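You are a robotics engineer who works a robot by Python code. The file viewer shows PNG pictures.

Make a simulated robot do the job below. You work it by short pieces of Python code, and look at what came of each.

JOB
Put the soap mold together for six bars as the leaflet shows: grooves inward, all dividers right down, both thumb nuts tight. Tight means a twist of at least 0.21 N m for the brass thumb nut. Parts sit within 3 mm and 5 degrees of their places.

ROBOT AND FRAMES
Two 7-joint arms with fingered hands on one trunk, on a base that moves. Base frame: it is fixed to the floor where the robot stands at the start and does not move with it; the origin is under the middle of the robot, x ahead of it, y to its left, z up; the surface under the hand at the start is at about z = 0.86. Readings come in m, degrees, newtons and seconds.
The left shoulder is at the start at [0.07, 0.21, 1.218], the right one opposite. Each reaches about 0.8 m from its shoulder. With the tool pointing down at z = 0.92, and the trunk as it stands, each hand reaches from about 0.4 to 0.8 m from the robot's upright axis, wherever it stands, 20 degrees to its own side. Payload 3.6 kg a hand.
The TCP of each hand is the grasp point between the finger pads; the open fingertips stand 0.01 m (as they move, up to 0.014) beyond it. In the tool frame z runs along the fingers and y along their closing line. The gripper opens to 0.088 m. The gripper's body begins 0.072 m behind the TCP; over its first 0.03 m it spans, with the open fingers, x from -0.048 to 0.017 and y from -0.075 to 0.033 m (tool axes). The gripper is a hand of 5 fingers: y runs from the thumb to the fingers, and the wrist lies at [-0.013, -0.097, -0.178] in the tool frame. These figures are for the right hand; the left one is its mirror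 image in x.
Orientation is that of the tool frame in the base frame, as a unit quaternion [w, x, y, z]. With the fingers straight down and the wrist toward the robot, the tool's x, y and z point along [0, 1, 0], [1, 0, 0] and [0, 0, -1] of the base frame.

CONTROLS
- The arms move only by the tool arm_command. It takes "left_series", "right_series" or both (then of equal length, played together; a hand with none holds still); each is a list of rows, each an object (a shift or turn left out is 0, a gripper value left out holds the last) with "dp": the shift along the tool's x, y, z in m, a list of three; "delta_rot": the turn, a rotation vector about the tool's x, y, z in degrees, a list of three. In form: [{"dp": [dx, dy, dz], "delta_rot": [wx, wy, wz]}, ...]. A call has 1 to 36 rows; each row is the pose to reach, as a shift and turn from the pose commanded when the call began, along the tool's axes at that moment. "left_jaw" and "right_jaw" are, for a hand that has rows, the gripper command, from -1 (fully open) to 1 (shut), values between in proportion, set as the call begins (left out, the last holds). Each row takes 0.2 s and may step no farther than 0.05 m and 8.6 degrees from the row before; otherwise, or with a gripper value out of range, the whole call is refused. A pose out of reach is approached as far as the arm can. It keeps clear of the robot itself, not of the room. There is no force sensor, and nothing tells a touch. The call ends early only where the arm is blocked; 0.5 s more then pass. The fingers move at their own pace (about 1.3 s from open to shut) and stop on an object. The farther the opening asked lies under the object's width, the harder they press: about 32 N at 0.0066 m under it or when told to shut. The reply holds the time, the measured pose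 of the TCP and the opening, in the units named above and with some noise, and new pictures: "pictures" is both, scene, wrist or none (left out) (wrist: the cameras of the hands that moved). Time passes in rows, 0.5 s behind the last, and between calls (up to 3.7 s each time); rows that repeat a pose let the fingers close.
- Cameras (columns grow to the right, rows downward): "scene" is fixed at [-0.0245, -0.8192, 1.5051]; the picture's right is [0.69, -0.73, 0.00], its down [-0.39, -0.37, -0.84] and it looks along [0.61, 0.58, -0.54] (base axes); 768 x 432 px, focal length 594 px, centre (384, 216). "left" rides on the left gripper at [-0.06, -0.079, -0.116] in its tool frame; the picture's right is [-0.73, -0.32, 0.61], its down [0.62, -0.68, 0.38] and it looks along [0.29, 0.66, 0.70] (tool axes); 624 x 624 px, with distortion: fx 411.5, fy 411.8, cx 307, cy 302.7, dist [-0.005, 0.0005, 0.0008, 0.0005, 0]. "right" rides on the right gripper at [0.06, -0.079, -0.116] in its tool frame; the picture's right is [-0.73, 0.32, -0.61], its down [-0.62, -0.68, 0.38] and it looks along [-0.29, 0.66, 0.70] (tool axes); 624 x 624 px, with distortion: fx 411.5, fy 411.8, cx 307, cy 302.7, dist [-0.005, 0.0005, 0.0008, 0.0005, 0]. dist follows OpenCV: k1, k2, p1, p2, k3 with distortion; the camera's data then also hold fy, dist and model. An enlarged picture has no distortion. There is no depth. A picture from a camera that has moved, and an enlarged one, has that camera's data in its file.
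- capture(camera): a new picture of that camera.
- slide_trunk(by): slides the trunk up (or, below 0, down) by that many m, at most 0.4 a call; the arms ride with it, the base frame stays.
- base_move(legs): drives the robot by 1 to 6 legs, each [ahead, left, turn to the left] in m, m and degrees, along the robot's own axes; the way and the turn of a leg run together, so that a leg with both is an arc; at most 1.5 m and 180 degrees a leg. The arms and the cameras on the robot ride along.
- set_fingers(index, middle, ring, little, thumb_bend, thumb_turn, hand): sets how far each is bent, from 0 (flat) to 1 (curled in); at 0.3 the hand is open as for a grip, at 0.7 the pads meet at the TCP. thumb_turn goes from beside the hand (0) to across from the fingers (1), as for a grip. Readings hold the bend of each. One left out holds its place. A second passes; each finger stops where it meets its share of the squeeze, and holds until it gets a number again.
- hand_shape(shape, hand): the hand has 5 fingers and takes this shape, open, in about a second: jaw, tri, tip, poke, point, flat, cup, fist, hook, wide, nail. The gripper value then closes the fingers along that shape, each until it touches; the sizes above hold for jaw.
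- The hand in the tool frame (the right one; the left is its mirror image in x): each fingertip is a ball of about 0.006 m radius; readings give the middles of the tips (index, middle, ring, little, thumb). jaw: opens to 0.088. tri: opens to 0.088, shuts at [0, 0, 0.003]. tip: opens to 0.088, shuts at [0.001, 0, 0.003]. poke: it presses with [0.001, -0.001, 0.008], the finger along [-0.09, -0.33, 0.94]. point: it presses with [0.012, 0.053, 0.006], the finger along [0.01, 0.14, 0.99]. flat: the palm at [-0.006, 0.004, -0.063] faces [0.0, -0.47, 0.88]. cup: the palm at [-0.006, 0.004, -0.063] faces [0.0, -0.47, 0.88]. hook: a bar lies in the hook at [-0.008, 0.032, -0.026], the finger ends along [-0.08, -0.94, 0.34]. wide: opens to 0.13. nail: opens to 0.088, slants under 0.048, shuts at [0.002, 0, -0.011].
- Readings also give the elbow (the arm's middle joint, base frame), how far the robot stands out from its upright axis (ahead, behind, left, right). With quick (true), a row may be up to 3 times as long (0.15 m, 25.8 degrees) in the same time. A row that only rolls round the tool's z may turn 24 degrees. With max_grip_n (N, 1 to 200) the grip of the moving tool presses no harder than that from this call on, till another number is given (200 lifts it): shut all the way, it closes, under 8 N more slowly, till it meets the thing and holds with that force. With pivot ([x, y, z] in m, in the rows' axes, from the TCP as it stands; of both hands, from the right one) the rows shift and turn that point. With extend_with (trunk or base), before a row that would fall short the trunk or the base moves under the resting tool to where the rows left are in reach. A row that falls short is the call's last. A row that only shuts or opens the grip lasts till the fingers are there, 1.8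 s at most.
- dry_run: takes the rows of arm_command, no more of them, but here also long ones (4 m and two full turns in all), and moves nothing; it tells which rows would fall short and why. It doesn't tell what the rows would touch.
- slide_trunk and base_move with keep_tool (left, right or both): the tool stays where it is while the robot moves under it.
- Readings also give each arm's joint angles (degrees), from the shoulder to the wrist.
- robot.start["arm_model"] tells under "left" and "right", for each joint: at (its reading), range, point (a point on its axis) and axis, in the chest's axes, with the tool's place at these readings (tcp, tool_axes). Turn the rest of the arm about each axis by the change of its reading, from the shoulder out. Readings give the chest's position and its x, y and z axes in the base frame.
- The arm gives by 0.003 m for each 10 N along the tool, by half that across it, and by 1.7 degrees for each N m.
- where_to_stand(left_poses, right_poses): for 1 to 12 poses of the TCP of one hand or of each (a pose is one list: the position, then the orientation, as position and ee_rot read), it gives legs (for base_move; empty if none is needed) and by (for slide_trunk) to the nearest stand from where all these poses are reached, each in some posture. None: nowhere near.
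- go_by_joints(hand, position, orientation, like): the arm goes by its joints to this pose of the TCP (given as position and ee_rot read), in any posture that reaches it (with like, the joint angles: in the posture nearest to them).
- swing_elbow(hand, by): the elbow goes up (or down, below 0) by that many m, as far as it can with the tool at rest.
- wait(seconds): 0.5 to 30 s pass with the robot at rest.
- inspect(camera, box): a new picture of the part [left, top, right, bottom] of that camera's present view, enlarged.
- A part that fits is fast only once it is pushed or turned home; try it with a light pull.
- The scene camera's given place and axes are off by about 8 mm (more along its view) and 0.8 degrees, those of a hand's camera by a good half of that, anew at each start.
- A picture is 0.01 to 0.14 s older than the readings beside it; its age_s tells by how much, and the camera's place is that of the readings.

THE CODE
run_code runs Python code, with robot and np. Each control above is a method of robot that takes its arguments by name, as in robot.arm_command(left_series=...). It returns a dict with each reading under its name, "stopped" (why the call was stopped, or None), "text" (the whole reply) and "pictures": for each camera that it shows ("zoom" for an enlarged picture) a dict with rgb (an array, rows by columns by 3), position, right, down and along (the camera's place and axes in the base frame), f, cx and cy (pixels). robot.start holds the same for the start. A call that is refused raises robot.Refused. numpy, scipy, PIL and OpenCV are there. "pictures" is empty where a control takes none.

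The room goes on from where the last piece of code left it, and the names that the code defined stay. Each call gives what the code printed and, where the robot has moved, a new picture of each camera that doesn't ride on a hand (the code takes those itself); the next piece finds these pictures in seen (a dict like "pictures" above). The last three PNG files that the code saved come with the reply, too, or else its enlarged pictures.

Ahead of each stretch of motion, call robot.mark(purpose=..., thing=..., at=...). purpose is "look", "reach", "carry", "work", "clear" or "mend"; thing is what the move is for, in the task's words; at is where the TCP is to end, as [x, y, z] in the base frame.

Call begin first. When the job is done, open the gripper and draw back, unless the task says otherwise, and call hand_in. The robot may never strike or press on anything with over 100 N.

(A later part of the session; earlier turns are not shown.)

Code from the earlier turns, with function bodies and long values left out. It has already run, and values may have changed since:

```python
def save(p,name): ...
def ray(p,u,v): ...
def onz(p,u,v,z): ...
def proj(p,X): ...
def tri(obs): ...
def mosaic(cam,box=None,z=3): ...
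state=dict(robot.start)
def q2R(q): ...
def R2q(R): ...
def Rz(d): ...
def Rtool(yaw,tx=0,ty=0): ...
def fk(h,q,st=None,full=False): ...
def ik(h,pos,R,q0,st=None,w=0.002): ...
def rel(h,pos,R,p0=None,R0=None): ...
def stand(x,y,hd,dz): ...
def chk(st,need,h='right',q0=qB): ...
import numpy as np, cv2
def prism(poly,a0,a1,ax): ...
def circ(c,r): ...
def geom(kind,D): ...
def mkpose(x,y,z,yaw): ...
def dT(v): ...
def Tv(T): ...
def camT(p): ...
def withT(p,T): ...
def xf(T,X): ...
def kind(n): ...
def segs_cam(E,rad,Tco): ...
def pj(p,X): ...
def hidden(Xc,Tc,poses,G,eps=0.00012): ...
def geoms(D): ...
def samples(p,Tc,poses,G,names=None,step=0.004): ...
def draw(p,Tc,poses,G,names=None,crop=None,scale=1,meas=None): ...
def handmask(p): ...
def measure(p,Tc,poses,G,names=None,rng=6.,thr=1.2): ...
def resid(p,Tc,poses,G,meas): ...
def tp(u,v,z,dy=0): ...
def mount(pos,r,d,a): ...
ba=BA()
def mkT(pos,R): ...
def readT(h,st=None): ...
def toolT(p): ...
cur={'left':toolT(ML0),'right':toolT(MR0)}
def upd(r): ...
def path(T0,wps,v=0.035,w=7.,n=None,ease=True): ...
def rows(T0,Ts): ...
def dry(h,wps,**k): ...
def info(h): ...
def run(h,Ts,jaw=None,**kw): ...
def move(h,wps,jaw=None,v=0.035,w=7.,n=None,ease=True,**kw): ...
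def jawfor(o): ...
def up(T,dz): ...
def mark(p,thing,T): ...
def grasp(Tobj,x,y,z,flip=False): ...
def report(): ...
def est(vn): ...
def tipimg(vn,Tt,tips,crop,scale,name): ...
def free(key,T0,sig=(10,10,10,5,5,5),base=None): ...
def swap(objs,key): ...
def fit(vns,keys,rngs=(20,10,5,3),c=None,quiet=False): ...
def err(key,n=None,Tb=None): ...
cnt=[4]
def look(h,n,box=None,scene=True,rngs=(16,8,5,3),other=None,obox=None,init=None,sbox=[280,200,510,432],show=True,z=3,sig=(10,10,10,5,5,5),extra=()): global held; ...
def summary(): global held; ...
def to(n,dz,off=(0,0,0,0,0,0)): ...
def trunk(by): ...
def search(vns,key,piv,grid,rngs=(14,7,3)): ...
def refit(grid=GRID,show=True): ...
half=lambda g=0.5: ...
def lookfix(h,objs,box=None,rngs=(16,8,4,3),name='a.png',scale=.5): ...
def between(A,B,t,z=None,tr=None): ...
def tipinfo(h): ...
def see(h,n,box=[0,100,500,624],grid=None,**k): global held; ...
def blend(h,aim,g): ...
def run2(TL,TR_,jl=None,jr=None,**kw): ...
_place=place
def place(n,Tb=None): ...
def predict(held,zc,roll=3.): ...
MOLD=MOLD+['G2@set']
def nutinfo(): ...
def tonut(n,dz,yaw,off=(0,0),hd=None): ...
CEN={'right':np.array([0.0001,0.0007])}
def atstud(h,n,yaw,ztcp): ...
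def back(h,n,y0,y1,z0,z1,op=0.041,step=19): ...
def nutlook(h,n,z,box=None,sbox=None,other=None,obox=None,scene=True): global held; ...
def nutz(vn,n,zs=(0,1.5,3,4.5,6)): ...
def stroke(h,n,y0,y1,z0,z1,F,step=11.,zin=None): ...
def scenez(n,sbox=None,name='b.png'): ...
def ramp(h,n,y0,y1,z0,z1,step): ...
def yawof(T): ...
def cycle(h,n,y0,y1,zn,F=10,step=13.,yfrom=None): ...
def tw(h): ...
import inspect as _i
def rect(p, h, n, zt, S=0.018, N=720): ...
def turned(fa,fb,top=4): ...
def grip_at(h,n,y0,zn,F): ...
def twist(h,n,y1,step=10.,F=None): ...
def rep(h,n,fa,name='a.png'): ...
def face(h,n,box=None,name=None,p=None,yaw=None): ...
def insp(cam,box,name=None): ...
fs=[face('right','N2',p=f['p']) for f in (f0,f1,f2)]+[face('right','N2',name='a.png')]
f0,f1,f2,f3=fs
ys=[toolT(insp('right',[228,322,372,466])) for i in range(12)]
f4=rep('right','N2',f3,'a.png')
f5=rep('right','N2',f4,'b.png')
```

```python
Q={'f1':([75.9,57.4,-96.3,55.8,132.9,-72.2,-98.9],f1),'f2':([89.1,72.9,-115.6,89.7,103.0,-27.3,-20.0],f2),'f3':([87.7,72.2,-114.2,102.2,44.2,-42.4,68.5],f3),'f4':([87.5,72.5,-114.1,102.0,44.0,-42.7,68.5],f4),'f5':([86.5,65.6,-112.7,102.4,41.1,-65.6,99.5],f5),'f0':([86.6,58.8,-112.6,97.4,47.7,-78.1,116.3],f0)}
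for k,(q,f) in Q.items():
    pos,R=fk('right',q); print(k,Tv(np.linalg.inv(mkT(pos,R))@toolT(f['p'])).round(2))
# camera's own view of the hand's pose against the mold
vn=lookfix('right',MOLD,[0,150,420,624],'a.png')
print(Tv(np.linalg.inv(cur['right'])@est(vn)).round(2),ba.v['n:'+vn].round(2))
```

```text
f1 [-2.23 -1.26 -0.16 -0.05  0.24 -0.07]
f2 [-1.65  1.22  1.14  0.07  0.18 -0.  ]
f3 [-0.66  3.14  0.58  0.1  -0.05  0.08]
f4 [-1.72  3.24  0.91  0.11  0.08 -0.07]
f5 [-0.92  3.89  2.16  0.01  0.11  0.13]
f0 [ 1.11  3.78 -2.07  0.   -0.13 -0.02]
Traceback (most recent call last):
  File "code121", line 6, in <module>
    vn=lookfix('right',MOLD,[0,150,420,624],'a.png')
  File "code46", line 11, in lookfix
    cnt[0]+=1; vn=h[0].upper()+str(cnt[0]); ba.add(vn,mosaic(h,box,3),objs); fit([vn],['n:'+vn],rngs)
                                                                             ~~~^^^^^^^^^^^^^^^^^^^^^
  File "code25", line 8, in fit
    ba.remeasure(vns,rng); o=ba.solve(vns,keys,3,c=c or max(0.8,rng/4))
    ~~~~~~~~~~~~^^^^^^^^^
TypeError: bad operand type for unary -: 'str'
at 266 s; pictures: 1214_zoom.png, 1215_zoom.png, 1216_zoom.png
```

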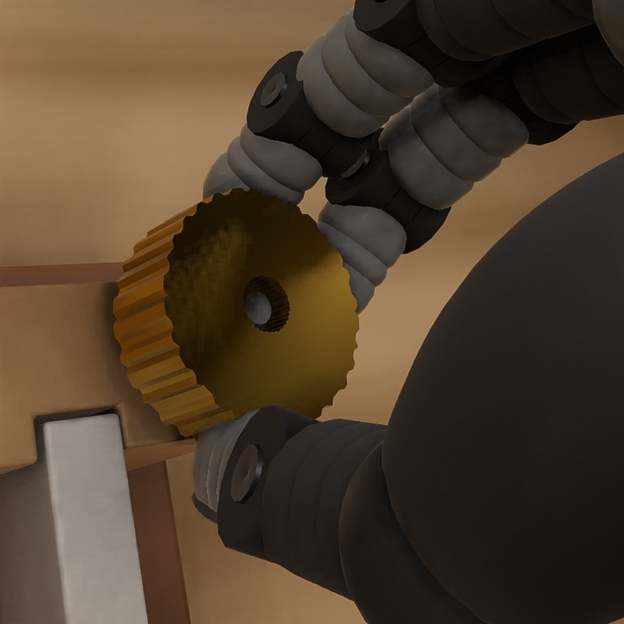

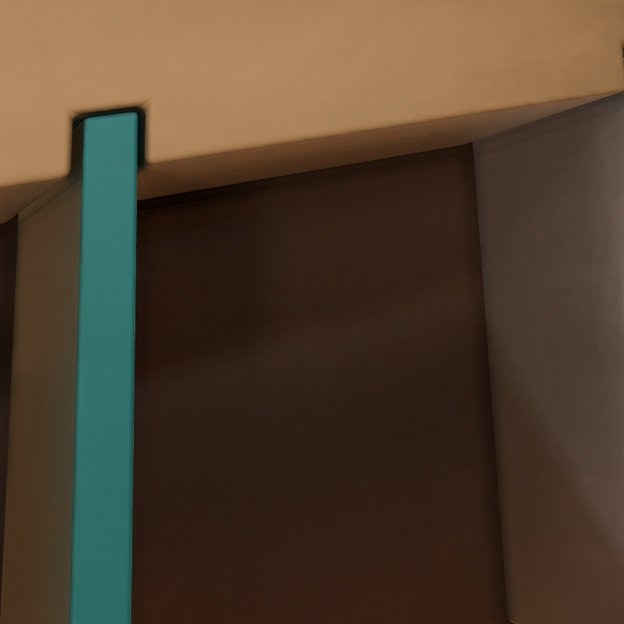

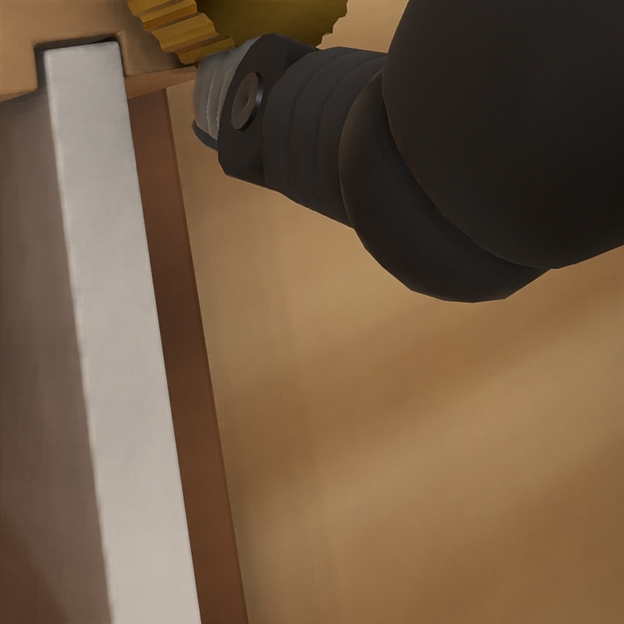

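```python
def lag(h):
    return Tv(np.linalg.inv(cur[h])@toolT(insp(h,[0,0,624,624]))).round(2)
def cen(h):
    t=np.array(state[h+'_fingertips'])[[0,1,4],:2]*1e3
    A=2*(t[1:]-t[0]); b=(t[1:]**2).sum(1)-(t[0]**2).sum(); c=np.linalg.solve(A,b); return c.round(1),round(float(np.linalg.norm(t[0]-c)),1)
print('loaded',lag('right'),cen('right'))
mark('work','far-right thumb nut',atstud('right','N2',-65,0.0145))
run('right',[cur['right']]*2,jaw=jawfor(0.036)); print('free',lag('right'),state['right_fingertips'])
f6=rep('right','N2',f5,None)
CEN['right']=[-0.0018,0.0007]
run('right',ramp('right','N2',-55,-25,0.0133,0.0145,12)); print('free',lag('right'))
```

```text
loaded [-2.14  0.65  2.36 -0.5  -0.02  0.12] (array([ 4.4, -0.3]), 17.0)
right pos [ 0.4706 -0.5197  0.9547] vs aim [ 0.6  0.2  0.9 -0.3 -0.1 -0. ] open 0.0362 q [86.6, 65.5, -112.5, 102.4, 41.4, -65.7, 99.3] trunk 0.06 t 267.1
free [-0.66 -0.06 -0.12 -0.41 -0.13  0.01] [[0.0078, 0.024, 0.0028], [-0.0084, 0.0234, 0.0039], [-0.0213, -0.006, -0.0467], [-0.0314, -0.0072, -0.053], [0.001, -0.0253, 0.0016]]
hand cw -0.1 nut cw [(-0.4, 0.75), (179.6, 0.59), (323.8, 0.51), (263.4, 0.51)] tip -0.305 r 14.22 n 651 tw -1.5 [[0.0078, 0.024, 0.0028], [-0.0084, 0.0234, 0.0039]] [0.001, -0.0253, 0.0016]
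Traceback (most recent call last):
  File "code122", line 12, in <module>
    run('right',ramp('right','N2',-55,-25,0.0133,0.0145,12)); print('free',lag('right'))
    ~~~^^^^^^^^^^^^^^^^^^^^^^^^^^^^^^^^^^^^^^^^^^^^^^^^^^^^^
  File "code17", line 34, in run
    r=robot.arm_command(**a,**kw); upd(r); cur[h]=Ts[-1].copy(); info(h)
Refused: row 1 steps farther than a row can; nothing moved
at 267 s; pictures: scene, 1217_zoom.png, 1219_zoom.png, 1220_zoom.png
```

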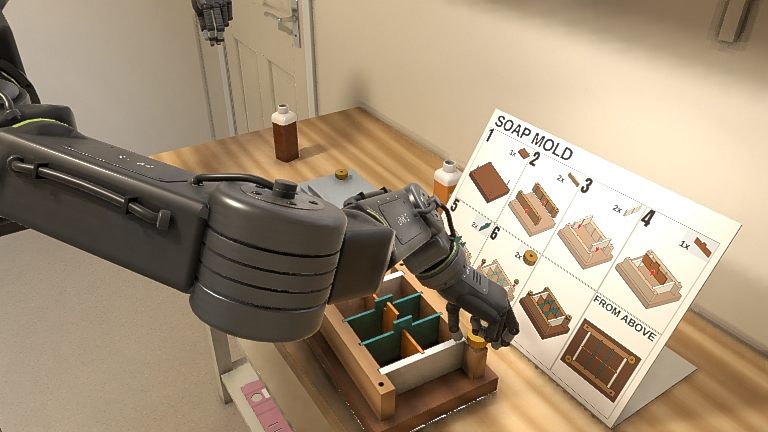

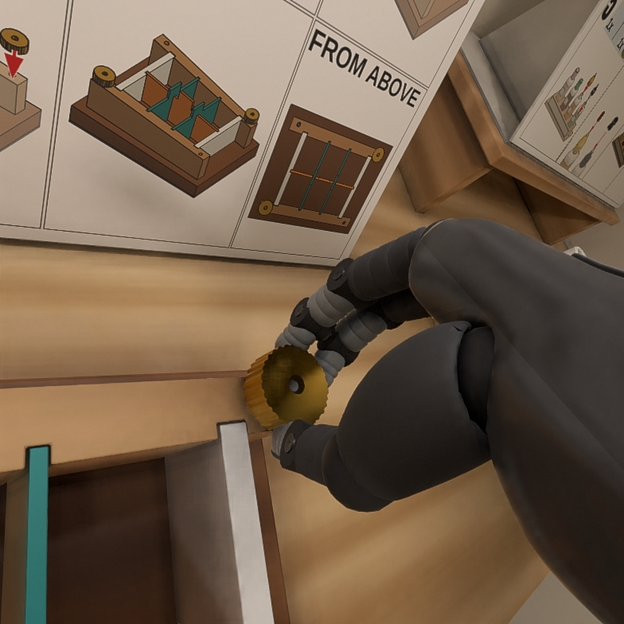

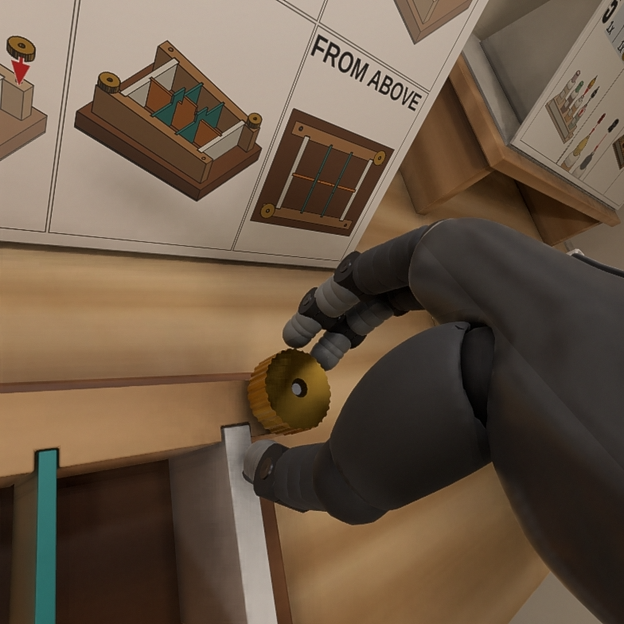

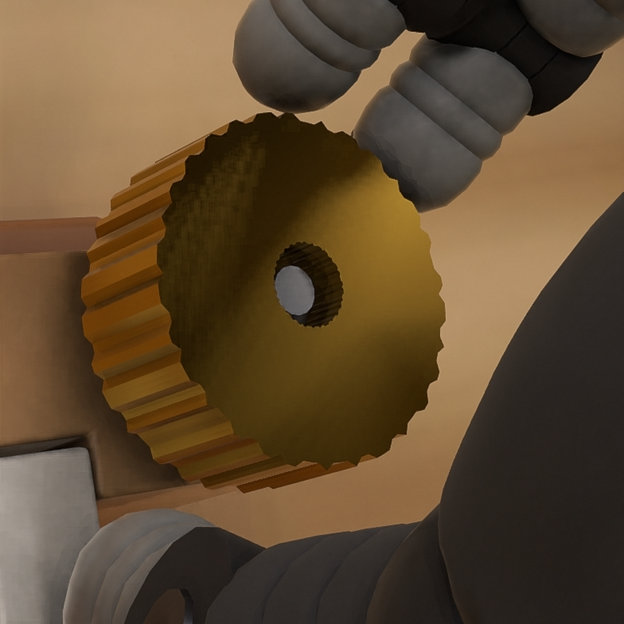

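```python
run('right',ramp('right','N2',-55,-25,0.0133,0.0145,7)); print('free',lag('right'))
run('right',[cur['right']]*2,jaw=1,max_grip_n=27); print('gripped',lag('right'),cen('right'))
f7=rep('right','N2',f6,'a.png')
```

```text
right pos [ 0.4711 -0.5187  0.9554] vs aim [-0.7  0.1  1.5 -0.2 -0.4  0.3] open 0.0362 q [90.3, 71.7, -117.0, 102.1, 44.9, -42.9, 69.2] trunk 0.06 t 268.6
free [-1.01 -0.06  0.75 -0.17 -0.36  0.4 ]
right pos [ 0.4716 -0.5183  0.9556] vs aim [-0.2  0.4  1.3 -0.2 -0.4  0.4] open 0.0181 q [90.3, 71.7, -116.9, 102.1, 44.9, -42.9, 69.3] trunk 0.06 t 270.5
gripped [-0.2   0.6   0.69 -0.17 -0.23  0.24] (array([-1.7,  0.2]), 17.3)
hand cw -29.8 nut cw [(0.0, 0.69), (108.2, 0.49), (299.7, 0.48), (324.0, 0.44)] tip -0.286 r 14.09 n 501 tw -2.7 [[0.0071, 0.0151, 0.0031], [-0.0094, 0.0157, 0.005]] [0.0004, -0.0169, 0.0019]
at 270 s; pictures: scene, a.png
```

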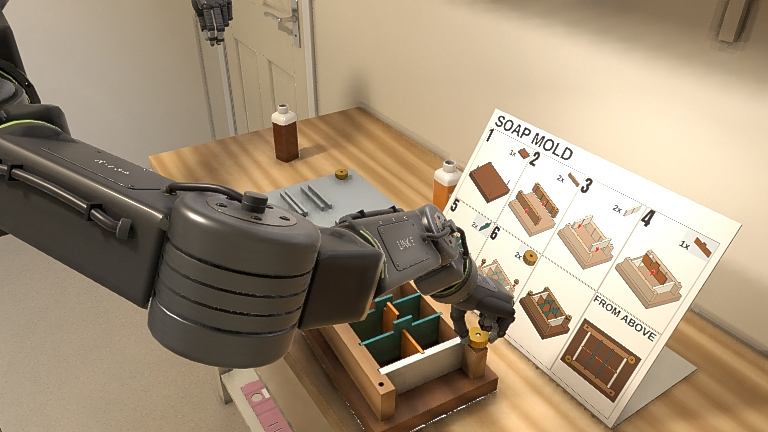

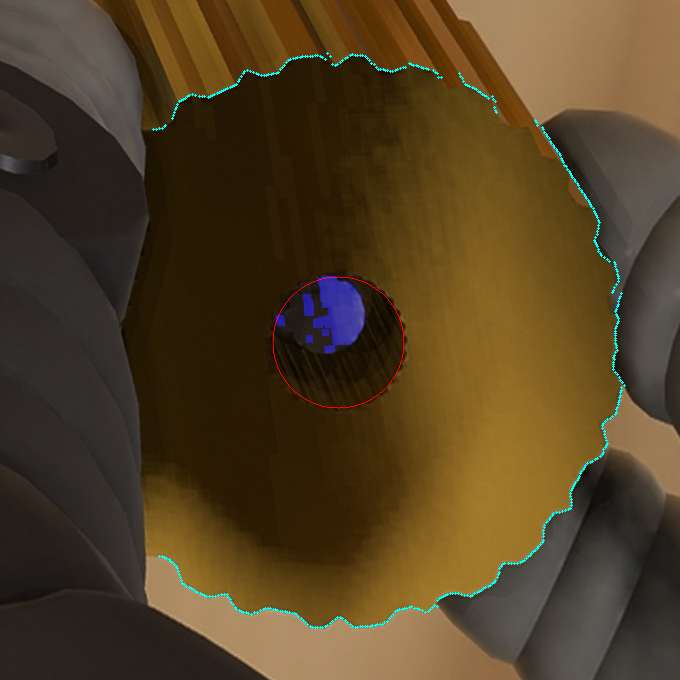

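```python
twist('right','N2',-47,step=7); print('loaded',lag('right'),cen('right'))
f8=rep('right','N2',f7,'a.png'); print(turned(f6,f8))
```

```text
right pos [ 0.4742 -0.5175  0.9556] vs aim [ 2.1  1.   1.2 -0.4 -0.3 -0.2] open 0.0151 q [87.1, 67.2, -113.0, 102.8, 40.6, -60.0, 92.2] trunk 0.06 t 271.9
loaded [-1.02  0.86  2.14 -0.51 -0.34 -0.04] (array([-1.3, -0.5]), 16.3)
hand cw 21.7 nut cw [(0.7, 0.66), (36.8, 0.57), (96.9, 0.53), (180.8, 0.51)] tip -0.333 r 13.9 n 508 tw 13.5 [[0.0083, 0.0126, 0.0029], [-0.0033, 0.0156, 0.0042]] [-0.0048, -0.0164, 0.0014]
[(0.4, 0.81), (300.7, 0.6), (180.3, 0.58), (120.6, 0.51)]
at 272 s; pictures: scene, a.png
```

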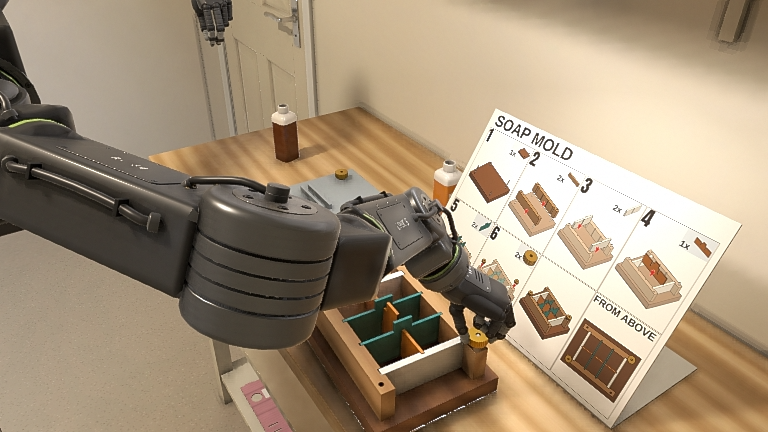

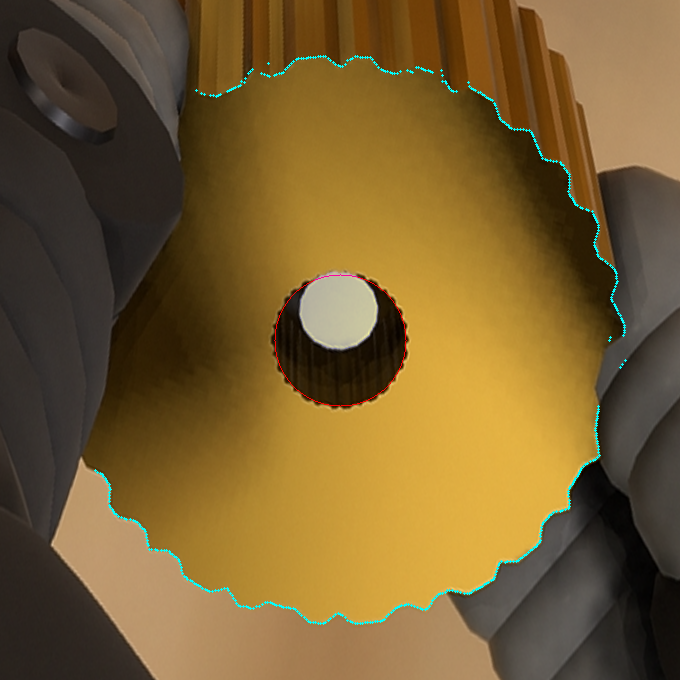

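```python
def truelag(h,box=[0,100,420,624],name=None):
    cnt[0]+=1; vn=h[0].upper()+str(cnt[0]); ba.add(vn,mosaic(h,box,3),MOLD); fit([vn],['n:'+vn],(14,7,4,3),quiet=True)
    if name: ba.show(vn,name,scale=0.6)
    return Tv(np.linalg.inv(cur[h])@est(vn)).round(2)
print('true',truelag('right',name='b.png'),truelag('right'))
print(ba.prior['n:R%d'%cnt[0]])
```

```text
true [ 0.49  1.54  1.54 -0.79 -0.63 -0.04] [ 0.48  1.54  1.53 -0.79 -0.63 -0.04]
(array([0., 0., 0., 0., 0., 0.]), array([0.8 , 0.8 , 0.8 , 0.12, 0.12, 0.12]))
at 272 s; pictures: b.png
```

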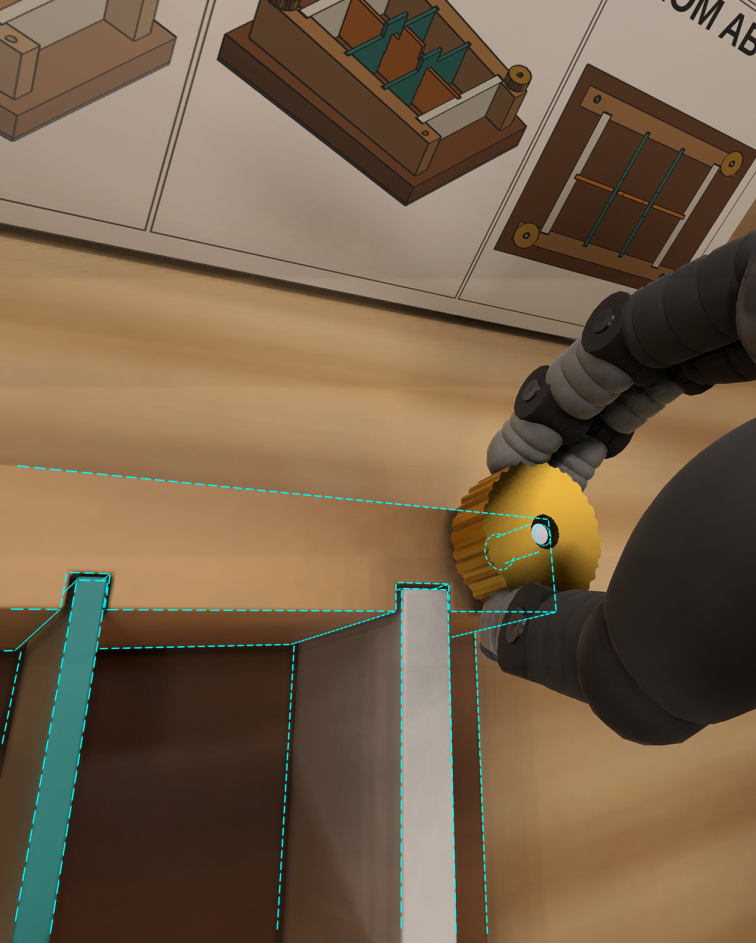

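```python
twist('right','N2',-61,step=7); print('loaded',lag('right'),'true',truelag('right',name='b.png'),cen('right'))
f9=rep('right','N2',f8,'a.png'); print(turned(f6,f9))
```

```text
right pos [ 0.4738 -0.5181  0.9553] vs aim [ 1.4  0.4  1.5 -0.4 -0.3 -0.2] open 0.015 q [85.5, 63.5, -110.8, 101.2, 42.5, -70.4, 103.6] trunk 0.06 t 273.1
loaded [-1.04  0.59  0.11 -0.5  -0.35 -0.23] true [-1.12  1.07  1.89 -0.61 -0.83 -0.14] (array([0.4, 0.1]), 16.9)
hand cw 13.8 nut cw [(9.8, 0.93), (189.9, 0.82), (69.9, 0.6), (249.3, 0.58)] tip -0.364 r 14.16 n 517 tw 12.5 [[0.0111, 0.0131, 0.003], [-0.0048, 0.0161, 0.0041]] [-0.0037, -0.0163, 0.0027]
[(10.2, 0.87), (190.2, 0.63), (310.3, 0.51), (-13.6, 0.48)]
at 273 s; pictures: scene, b.png, a.png
```

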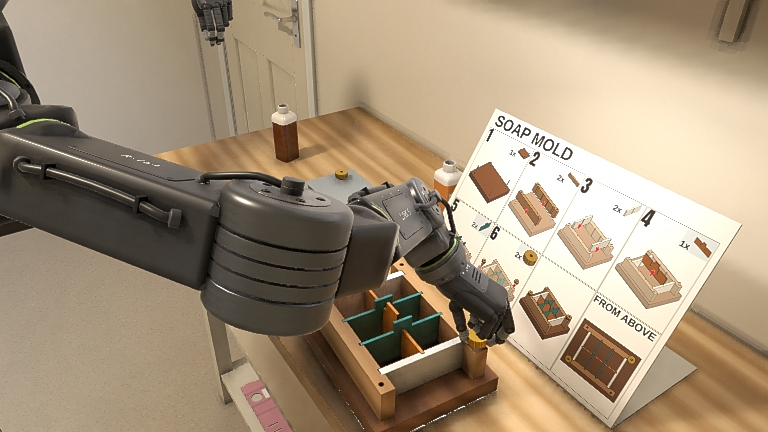

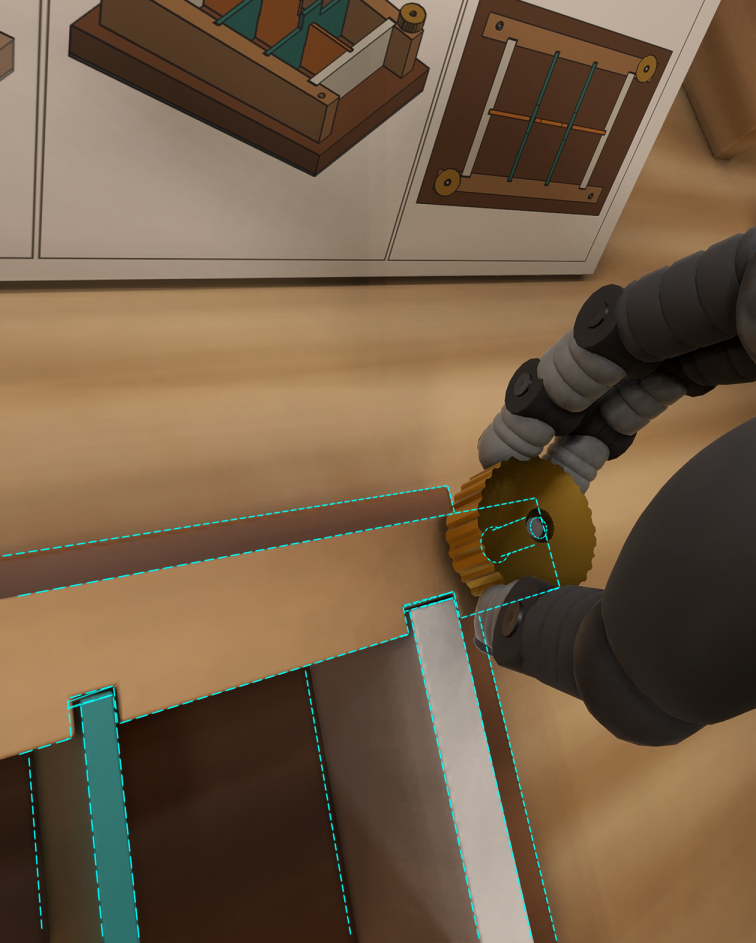

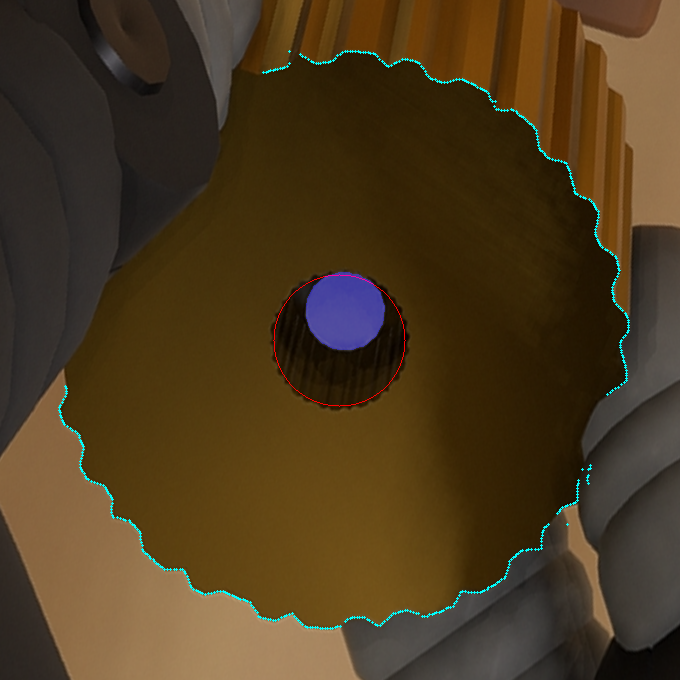

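```python
twist('right','N2',-77,step=7); print('loaded',lag('right'),'true',truelag('right',name='b.png'),cen('right'))
f10=rep('right','N2',f9,'a.png'); print(turned(f6,f10))
```

```text
right pos [ 0.4693 -0.5155  0.9546] vs aim [-2.7 -4.   2.1 -0.1 -0.2 -0.2] open 0.0132 q [89.6, 57.7, -116.4, 97.4, 49.6, -78.1, 117.9] trunk 0.06 t 274.4
loaded [-2.55 -3.43  2.48 -0.36 -0.33 -0.07] true [-3.86 -3.99  1.85 -0.29 -0.27  0.13] (array([ 0.6, -6.5]), 10.0)
hand cw 16.3 nut cw [] tip -0.473 r 13.98 n 97 tw -79.1 [[0.0039, 0.003, -0.0018], [-0.0085, -0.0024, -0.0037]] [0.0096, -0.002, -0.0033]
[]
at 275 s; pictures: scene, b.png, a.png
```

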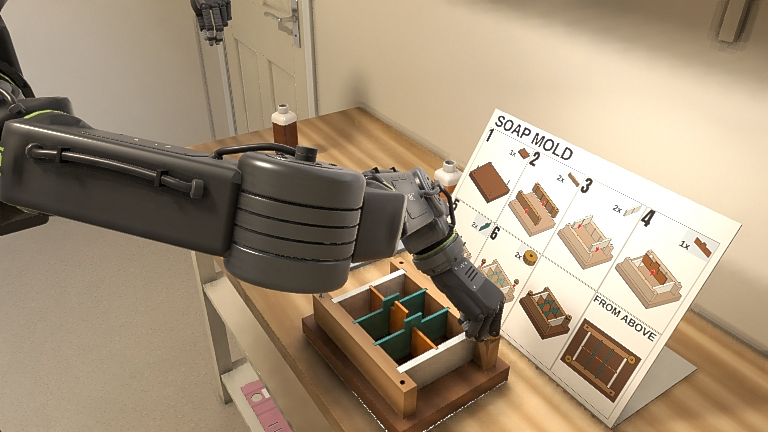

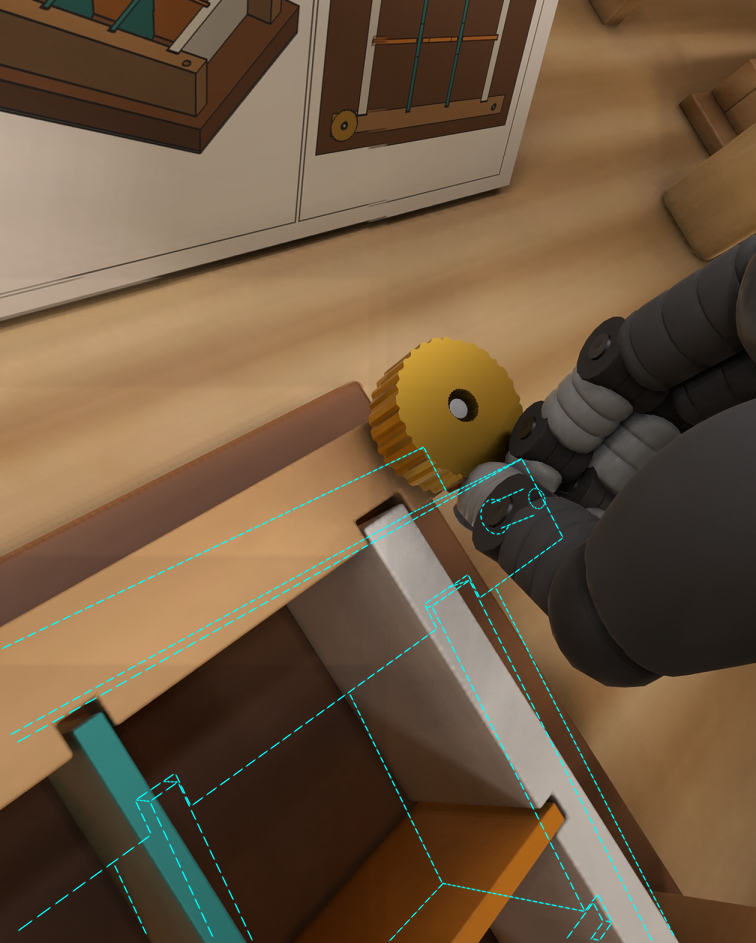

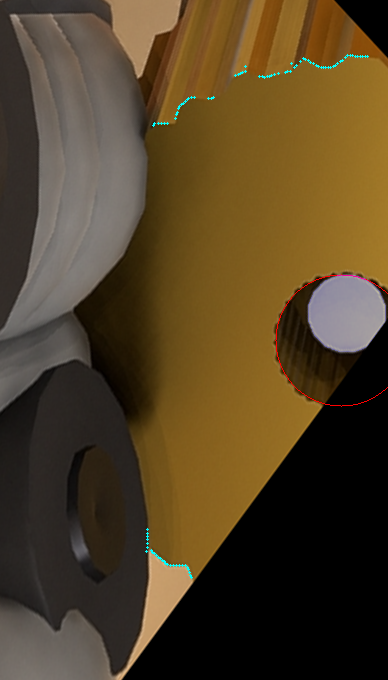

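```python
print(state['right_fingertips'],state['right_bend'])
r=robot.capture(camera='right'); save(r['pictures']['right'],'a.png')
cnt[0]+=1; vn='S%d'%cnt[0]; ba.add(vn,mosaic('scene',[280,240,530,432],4),MOLD); ba.show(vn,'b.png')
save(ba.views[vn]['p'],'c.png')
print(MOLD, ba.attach if not callable(ba.attach) else 'fn')
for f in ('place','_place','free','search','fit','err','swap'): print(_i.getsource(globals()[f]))
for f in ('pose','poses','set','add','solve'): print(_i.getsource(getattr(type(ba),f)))
print([k for k in ba.v if not k.startswith('n:') and '@' not in k])
```

```text
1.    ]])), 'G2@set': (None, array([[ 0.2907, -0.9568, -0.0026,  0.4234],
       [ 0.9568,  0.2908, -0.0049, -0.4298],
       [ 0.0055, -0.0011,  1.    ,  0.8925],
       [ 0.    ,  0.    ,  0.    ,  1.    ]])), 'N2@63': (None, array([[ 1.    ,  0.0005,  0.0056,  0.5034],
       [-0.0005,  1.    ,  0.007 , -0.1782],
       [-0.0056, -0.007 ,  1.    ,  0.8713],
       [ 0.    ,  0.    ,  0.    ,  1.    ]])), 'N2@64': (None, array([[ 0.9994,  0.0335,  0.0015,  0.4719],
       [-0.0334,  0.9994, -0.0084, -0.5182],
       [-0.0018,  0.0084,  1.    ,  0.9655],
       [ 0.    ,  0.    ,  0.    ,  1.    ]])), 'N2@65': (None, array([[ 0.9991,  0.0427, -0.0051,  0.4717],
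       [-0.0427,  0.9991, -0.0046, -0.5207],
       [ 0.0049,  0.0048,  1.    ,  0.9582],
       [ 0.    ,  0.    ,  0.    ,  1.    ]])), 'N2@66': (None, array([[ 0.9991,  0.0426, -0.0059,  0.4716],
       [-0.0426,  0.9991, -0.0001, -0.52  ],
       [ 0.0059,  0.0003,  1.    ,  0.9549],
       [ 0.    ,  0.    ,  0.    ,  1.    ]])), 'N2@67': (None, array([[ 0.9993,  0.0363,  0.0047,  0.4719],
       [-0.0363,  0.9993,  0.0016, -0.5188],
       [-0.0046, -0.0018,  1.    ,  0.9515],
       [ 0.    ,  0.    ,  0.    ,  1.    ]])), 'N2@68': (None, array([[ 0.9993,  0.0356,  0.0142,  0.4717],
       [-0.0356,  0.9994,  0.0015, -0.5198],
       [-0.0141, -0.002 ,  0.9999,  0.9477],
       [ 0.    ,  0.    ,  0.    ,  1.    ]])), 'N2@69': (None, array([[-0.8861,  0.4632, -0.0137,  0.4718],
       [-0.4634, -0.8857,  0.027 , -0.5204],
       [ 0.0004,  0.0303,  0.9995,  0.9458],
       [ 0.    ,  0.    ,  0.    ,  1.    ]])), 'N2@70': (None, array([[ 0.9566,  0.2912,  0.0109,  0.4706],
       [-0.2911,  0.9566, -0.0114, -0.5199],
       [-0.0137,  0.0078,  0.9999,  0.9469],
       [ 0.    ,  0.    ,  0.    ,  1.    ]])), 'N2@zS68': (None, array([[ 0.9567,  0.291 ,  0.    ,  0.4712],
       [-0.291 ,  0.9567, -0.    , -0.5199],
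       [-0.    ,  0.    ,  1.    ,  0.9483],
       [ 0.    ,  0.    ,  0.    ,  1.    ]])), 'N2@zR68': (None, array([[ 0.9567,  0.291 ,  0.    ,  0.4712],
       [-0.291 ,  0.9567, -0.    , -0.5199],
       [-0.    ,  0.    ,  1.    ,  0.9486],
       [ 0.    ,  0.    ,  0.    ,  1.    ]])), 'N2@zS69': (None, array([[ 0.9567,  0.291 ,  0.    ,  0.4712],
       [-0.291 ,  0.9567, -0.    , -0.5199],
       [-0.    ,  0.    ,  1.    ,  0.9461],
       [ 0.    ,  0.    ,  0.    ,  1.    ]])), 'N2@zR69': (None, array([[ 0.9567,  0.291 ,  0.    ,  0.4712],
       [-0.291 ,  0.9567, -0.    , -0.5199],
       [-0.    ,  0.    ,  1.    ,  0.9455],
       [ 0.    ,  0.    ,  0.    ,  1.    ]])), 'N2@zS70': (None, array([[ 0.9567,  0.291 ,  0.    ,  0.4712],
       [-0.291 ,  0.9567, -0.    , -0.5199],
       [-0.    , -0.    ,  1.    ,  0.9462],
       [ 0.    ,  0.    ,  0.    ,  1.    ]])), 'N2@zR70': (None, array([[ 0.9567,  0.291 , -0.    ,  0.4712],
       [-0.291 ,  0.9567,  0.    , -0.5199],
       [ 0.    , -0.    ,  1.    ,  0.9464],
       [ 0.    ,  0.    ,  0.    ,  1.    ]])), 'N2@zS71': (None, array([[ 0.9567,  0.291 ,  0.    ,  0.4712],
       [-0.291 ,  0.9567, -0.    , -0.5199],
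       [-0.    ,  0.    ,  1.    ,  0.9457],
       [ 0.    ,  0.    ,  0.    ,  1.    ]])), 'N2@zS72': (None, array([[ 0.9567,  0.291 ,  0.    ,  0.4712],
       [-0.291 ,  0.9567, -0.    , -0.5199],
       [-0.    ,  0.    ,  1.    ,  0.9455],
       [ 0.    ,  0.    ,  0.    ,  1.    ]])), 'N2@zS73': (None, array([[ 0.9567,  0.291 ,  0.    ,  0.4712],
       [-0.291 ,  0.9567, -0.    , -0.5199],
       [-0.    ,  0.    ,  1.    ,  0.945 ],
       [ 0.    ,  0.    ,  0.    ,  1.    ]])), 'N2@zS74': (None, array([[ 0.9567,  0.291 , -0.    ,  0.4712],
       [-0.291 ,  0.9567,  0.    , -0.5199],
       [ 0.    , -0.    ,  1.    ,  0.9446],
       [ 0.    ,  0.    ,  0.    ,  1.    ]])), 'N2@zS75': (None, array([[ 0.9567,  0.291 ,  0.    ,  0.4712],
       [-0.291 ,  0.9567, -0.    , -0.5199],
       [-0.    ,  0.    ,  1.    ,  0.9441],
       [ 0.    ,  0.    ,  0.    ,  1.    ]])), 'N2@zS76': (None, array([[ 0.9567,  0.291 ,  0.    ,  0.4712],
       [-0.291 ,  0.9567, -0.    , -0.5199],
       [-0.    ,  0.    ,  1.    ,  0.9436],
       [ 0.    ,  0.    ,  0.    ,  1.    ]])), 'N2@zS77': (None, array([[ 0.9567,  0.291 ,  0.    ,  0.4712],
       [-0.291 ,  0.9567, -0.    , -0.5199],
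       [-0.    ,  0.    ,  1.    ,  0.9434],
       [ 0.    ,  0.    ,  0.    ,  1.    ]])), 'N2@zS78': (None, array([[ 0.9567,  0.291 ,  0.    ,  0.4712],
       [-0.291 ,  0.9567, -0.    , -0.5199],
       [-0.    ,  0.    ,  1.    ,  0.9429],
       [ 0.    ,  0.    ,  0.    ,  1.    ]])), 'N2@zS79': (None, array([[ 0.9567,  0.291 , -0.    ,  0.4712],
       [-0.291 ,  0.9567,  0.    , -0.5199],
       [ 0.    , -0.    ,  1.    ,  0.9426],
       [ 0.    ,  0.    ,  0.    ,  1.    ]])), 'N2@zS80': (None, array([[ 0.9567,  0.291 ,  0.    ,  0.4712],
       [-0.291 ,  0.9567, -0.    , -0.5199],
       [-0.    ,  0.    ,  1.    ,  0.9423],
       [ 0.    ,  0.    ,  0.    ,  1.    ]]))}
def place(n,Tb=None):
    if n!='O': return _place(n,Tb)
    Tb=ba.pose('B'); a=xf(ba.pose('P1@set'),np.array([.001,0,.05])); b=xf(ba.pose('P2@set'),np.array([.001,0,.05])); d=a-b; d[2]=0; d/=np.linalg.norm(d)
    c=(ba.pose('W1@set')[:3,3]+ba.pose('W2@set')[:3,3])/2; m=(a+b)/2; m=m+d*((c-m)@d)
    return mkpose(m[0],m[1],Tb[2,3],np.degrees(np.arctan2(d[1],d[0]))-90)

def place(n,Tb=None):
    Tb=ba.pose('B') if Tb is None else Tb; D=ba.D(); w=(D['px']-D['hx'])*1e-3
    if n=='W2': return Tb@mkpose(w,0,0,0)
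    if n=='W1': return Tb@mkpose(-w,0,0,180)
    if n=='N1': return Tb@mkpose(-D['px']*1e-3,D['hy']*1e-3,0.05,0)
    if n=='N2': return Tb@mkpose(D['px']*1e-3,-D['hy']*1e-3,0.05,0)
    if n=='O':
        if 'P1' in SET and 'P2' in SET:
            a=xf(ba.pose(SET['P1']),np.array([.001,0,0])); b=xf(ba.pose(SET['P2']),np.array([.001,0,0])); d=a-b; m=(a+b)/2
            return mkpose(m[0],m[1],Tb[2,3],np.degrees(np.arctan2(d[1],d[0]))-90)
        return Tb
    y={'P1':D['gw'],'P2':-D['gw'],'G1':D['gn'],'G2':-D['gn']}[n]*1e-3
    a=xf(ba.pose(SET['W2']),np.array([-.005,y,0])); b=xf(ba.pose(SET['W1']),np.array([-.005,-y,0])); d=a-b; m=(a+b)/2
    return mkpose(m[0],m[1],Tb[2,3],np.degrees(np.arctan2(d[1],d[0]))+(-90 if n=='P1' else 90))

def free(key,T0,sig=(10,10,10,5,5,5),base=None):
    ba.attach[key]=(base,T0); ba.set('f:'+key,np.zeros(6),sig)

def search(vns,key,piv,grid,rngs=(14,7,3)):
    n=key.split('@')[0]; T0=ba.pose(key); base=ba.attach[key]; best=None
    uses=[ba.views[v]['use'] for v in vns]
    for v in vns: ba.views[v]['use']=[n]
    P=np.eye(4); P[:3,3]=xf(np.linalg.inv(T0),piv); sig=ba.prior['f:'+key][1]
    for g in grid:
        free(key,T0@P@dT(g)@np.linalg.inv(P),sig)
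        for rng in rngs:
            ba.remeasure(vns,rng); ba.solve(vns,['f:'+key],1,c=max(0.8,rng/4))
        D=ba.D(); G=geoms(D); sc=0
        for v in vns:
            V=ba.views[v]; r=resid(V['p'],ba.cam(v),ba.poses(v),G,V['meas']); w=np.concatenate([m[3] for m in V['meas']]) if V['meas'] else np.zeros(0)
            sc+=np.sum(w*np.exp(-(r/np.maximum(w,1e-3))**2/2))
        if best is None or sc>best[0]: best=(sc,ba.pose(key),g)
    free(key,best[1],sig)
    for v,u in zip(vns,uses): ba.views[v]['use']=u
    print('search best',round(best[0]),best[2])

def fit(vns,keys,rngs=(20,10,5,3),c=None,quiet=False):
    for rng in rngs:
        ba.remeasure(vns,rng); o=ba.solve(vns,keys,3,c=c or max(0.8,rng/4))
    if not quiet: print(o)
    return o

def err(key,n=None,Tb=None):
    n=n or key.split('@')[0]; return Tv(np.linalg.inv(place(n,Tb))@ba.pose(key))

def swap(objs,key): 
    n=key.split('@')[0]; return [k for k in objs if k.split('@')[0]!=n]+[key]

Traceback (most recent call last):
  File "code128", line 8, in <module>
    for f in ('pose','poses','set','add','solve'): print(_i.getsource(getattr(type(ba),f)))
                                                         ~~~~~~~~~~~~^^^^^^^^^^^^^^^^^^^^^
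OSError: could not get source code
at 275 s; pictures: a.png, b.png, c.png
```

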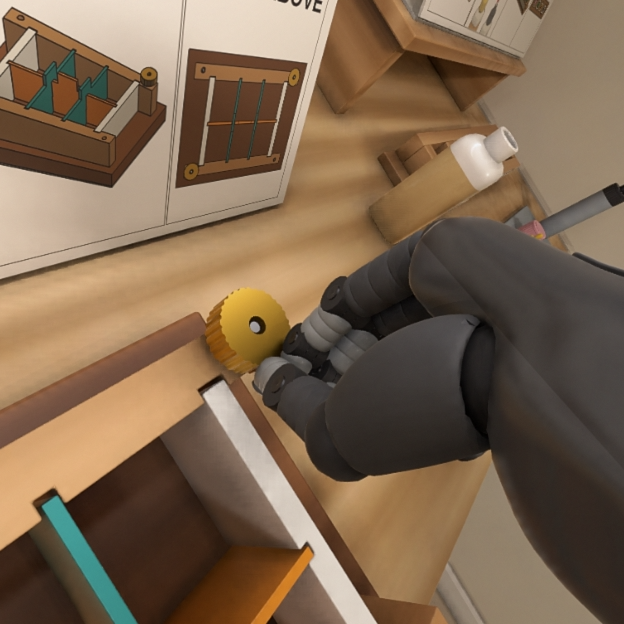

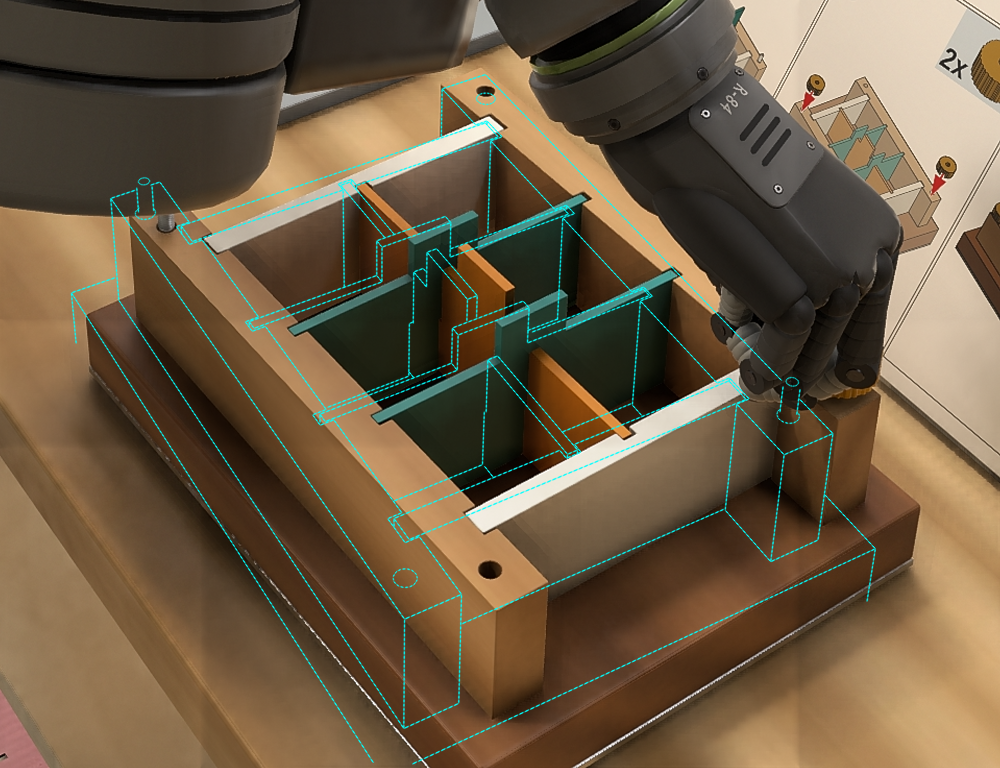

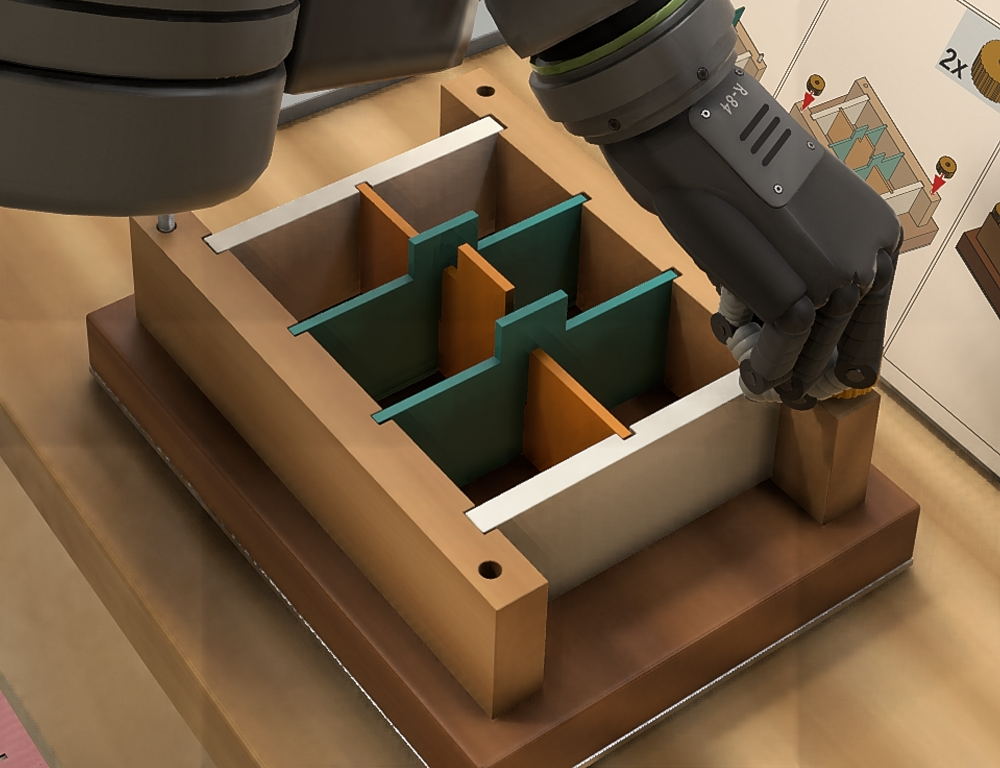

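```python
print(state['right_fingertips'],state['right_bend'])
print(MOLD,{k:ba.attach[k][0] for k in MOLD if k in ba.attach})
B0=ba.pose('B').copy(); OLD={k:ba.pose(k).copy() for k in MOLD}; N20=place('N2').copy()
free('B@m',B0,(30,30,0.01,0.01,0.01,10))
MOLD0=list(MOLD); new=['B@m']
for k in MOLD0:
    n=k.split('@')[0]
    if n in('B','T'): continue
    free(n+'@m',np.linalg.inv(B0)@OLD[k],(1,1,1,1,1,1),base='B@m'); new.append(n+'@m')
print(new)
Ms=ba.views[vn]['p']
# first guess from two wall holes seen in the scene picture
def onz_(p,u,v,z):
    T=ba.cam(vn); d=T[:3,:3]@np.array([(u-p['cx'])/p['f'],(v-p['cy'])/p['f'],1]); return T[:3,3]+d*(z-T[2,3])/d[2]
a0,a1=onz_(Ms,486,97,.9424),onz_(Ms,405,578,.9424); b0,b1=onz_(Ms,486,91,.9424),onz_(Ms,490,570,.9424)
an=np.arctan2(*(b1-b0)[[1,0]])-np.arctan2(*(a1-a0)[[1,0]]); print(a0,a1,b0,b1,np.degrees(an))
Dm=mkpose(*b1[:2],0,np.degrees(an))@mkpose(*(-a1[:2]),0,0)
free('B@m',Dm@B0,(30,30,0.01,0.01,0.01,10))
ba.views[vn]['objs']=new; fit([vn],['f:B@m'],(20,10,5,3)); ba.show(vn,'b.png'); vS=vn
Bm=ba.pose('B@m'); print(Bm[:3,3],np.degrees(np.arctan2(Bm[1,0],Bm[0,0])),Tv(np.linalg.inv(B0)@Bm).round(2))
```

```text
[[0.0039, 0.003, -0.0018], [-0.0085, -0.0024, -0.0037], [-0.0208, -0.0044, -0.0545], [-0.0312, -0.0045, -0.0592], [0.0096, -0.002, -0.0033]] [0.73, 0.75, 1.0, 1.0, 0.65, 0.96]
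['B', 'W2@set', 'W1@set', 'P2@set', 'P1@set', 'O@set', 'G1@set', 'G2@set'] {'W2@set': 'B', 'W1@set': 'B', 'P2@set': None, 'P1@set': None, 'O@set': None, 'G1@set': None, 'G2@set': None}
['B@m', 'W2@m', 'W1@m', 'P2@m', 'P1@m', 'O@m', 'G1@m', 'G2@m']
[ 0.5286 -0.3324  0.9424] [ 0.333  -0.4782  0.9424] [ 0.5314 -0.3298  0.9424] [ 0.3534 -0.4946  0.9424] 6.088916115761826
{'S87': (962, 0.45, 0.83)}
[ 0.4429 -0.4117  0.8924] -10.816972887389827 [13.42 -2.7  -0.   -0.01  0.01  6.1 ]
at 275 s; pictures: b.png
```

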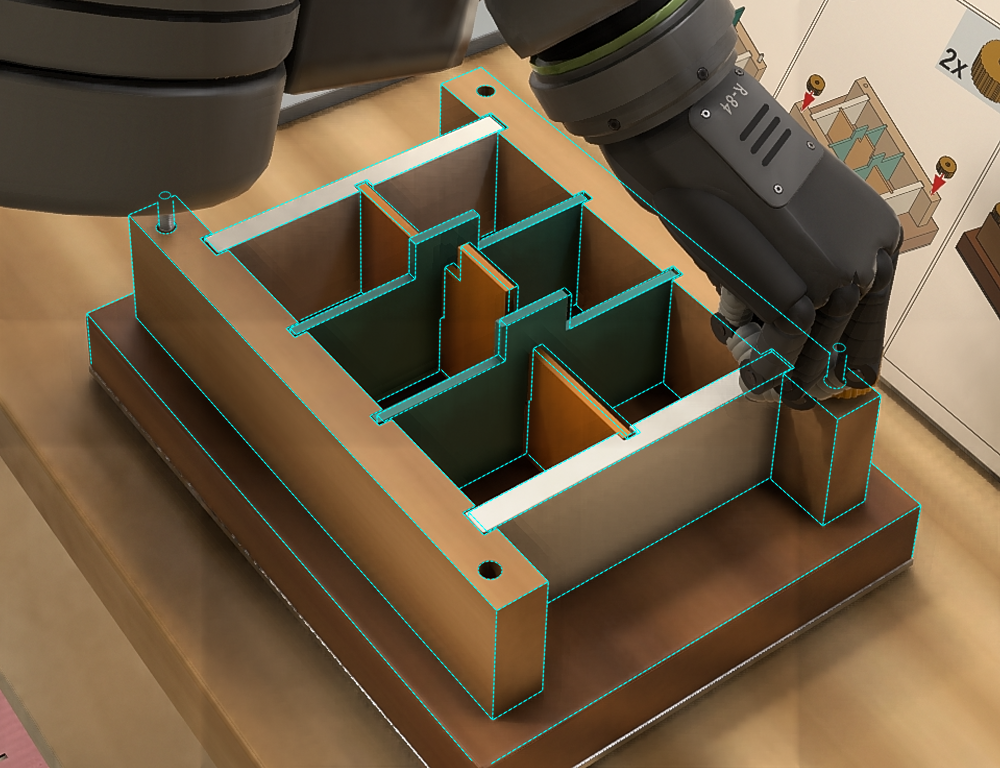

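```python
MOLD=new; FIX=MOLD
place_old=place
def place(n,Tb=None):
    Tb=ba.pose('B@m') if Tb is None else Tb
    if n in('N1','N2','W1','W2'): return _place(n,Tb)
    return Tb@np.linalg.inv(B0)@place_old(n)
def byaw(): T=ba.pose('B@m'); return float(np.degrees(np.arctan2(T[1,0],T[0,0])))
print(place('N2')[:3,3],place('N1')[:3,3],xf(np.linalg.inv(readT('right')),place('N2')[:3,3]+[0,0,.011])*1e3)
f10=face('right','N2',box=[185,266,309,390],name='a.png'); print(turned(f6,f10),turned(f9,f10),f10['tip'],f10['n'],'mold ccw',byaw()+16.92)
print(truelag('right',name='b.png'))
```

```text
[ 0.4952 -0.5215  0.9424] [ 0.3906 -0.3019  0.9424] [23.8791 11.7283  1.1458]
[(10.8, 0.92), (190.6, 0.62), (-25.1, 0.6), (310.8, 0.59)] [(0.6, 0.87), (180.4, 0.81), (204.2, 0.6), (84.8, 0.59)] -0.48239966050824984 504 mold ccw 6.1030271126101745
[-3.1  -3.43  0.17 -0.2  -0.54  0.27]
at 275 s; pictures: a.png, b.png
```

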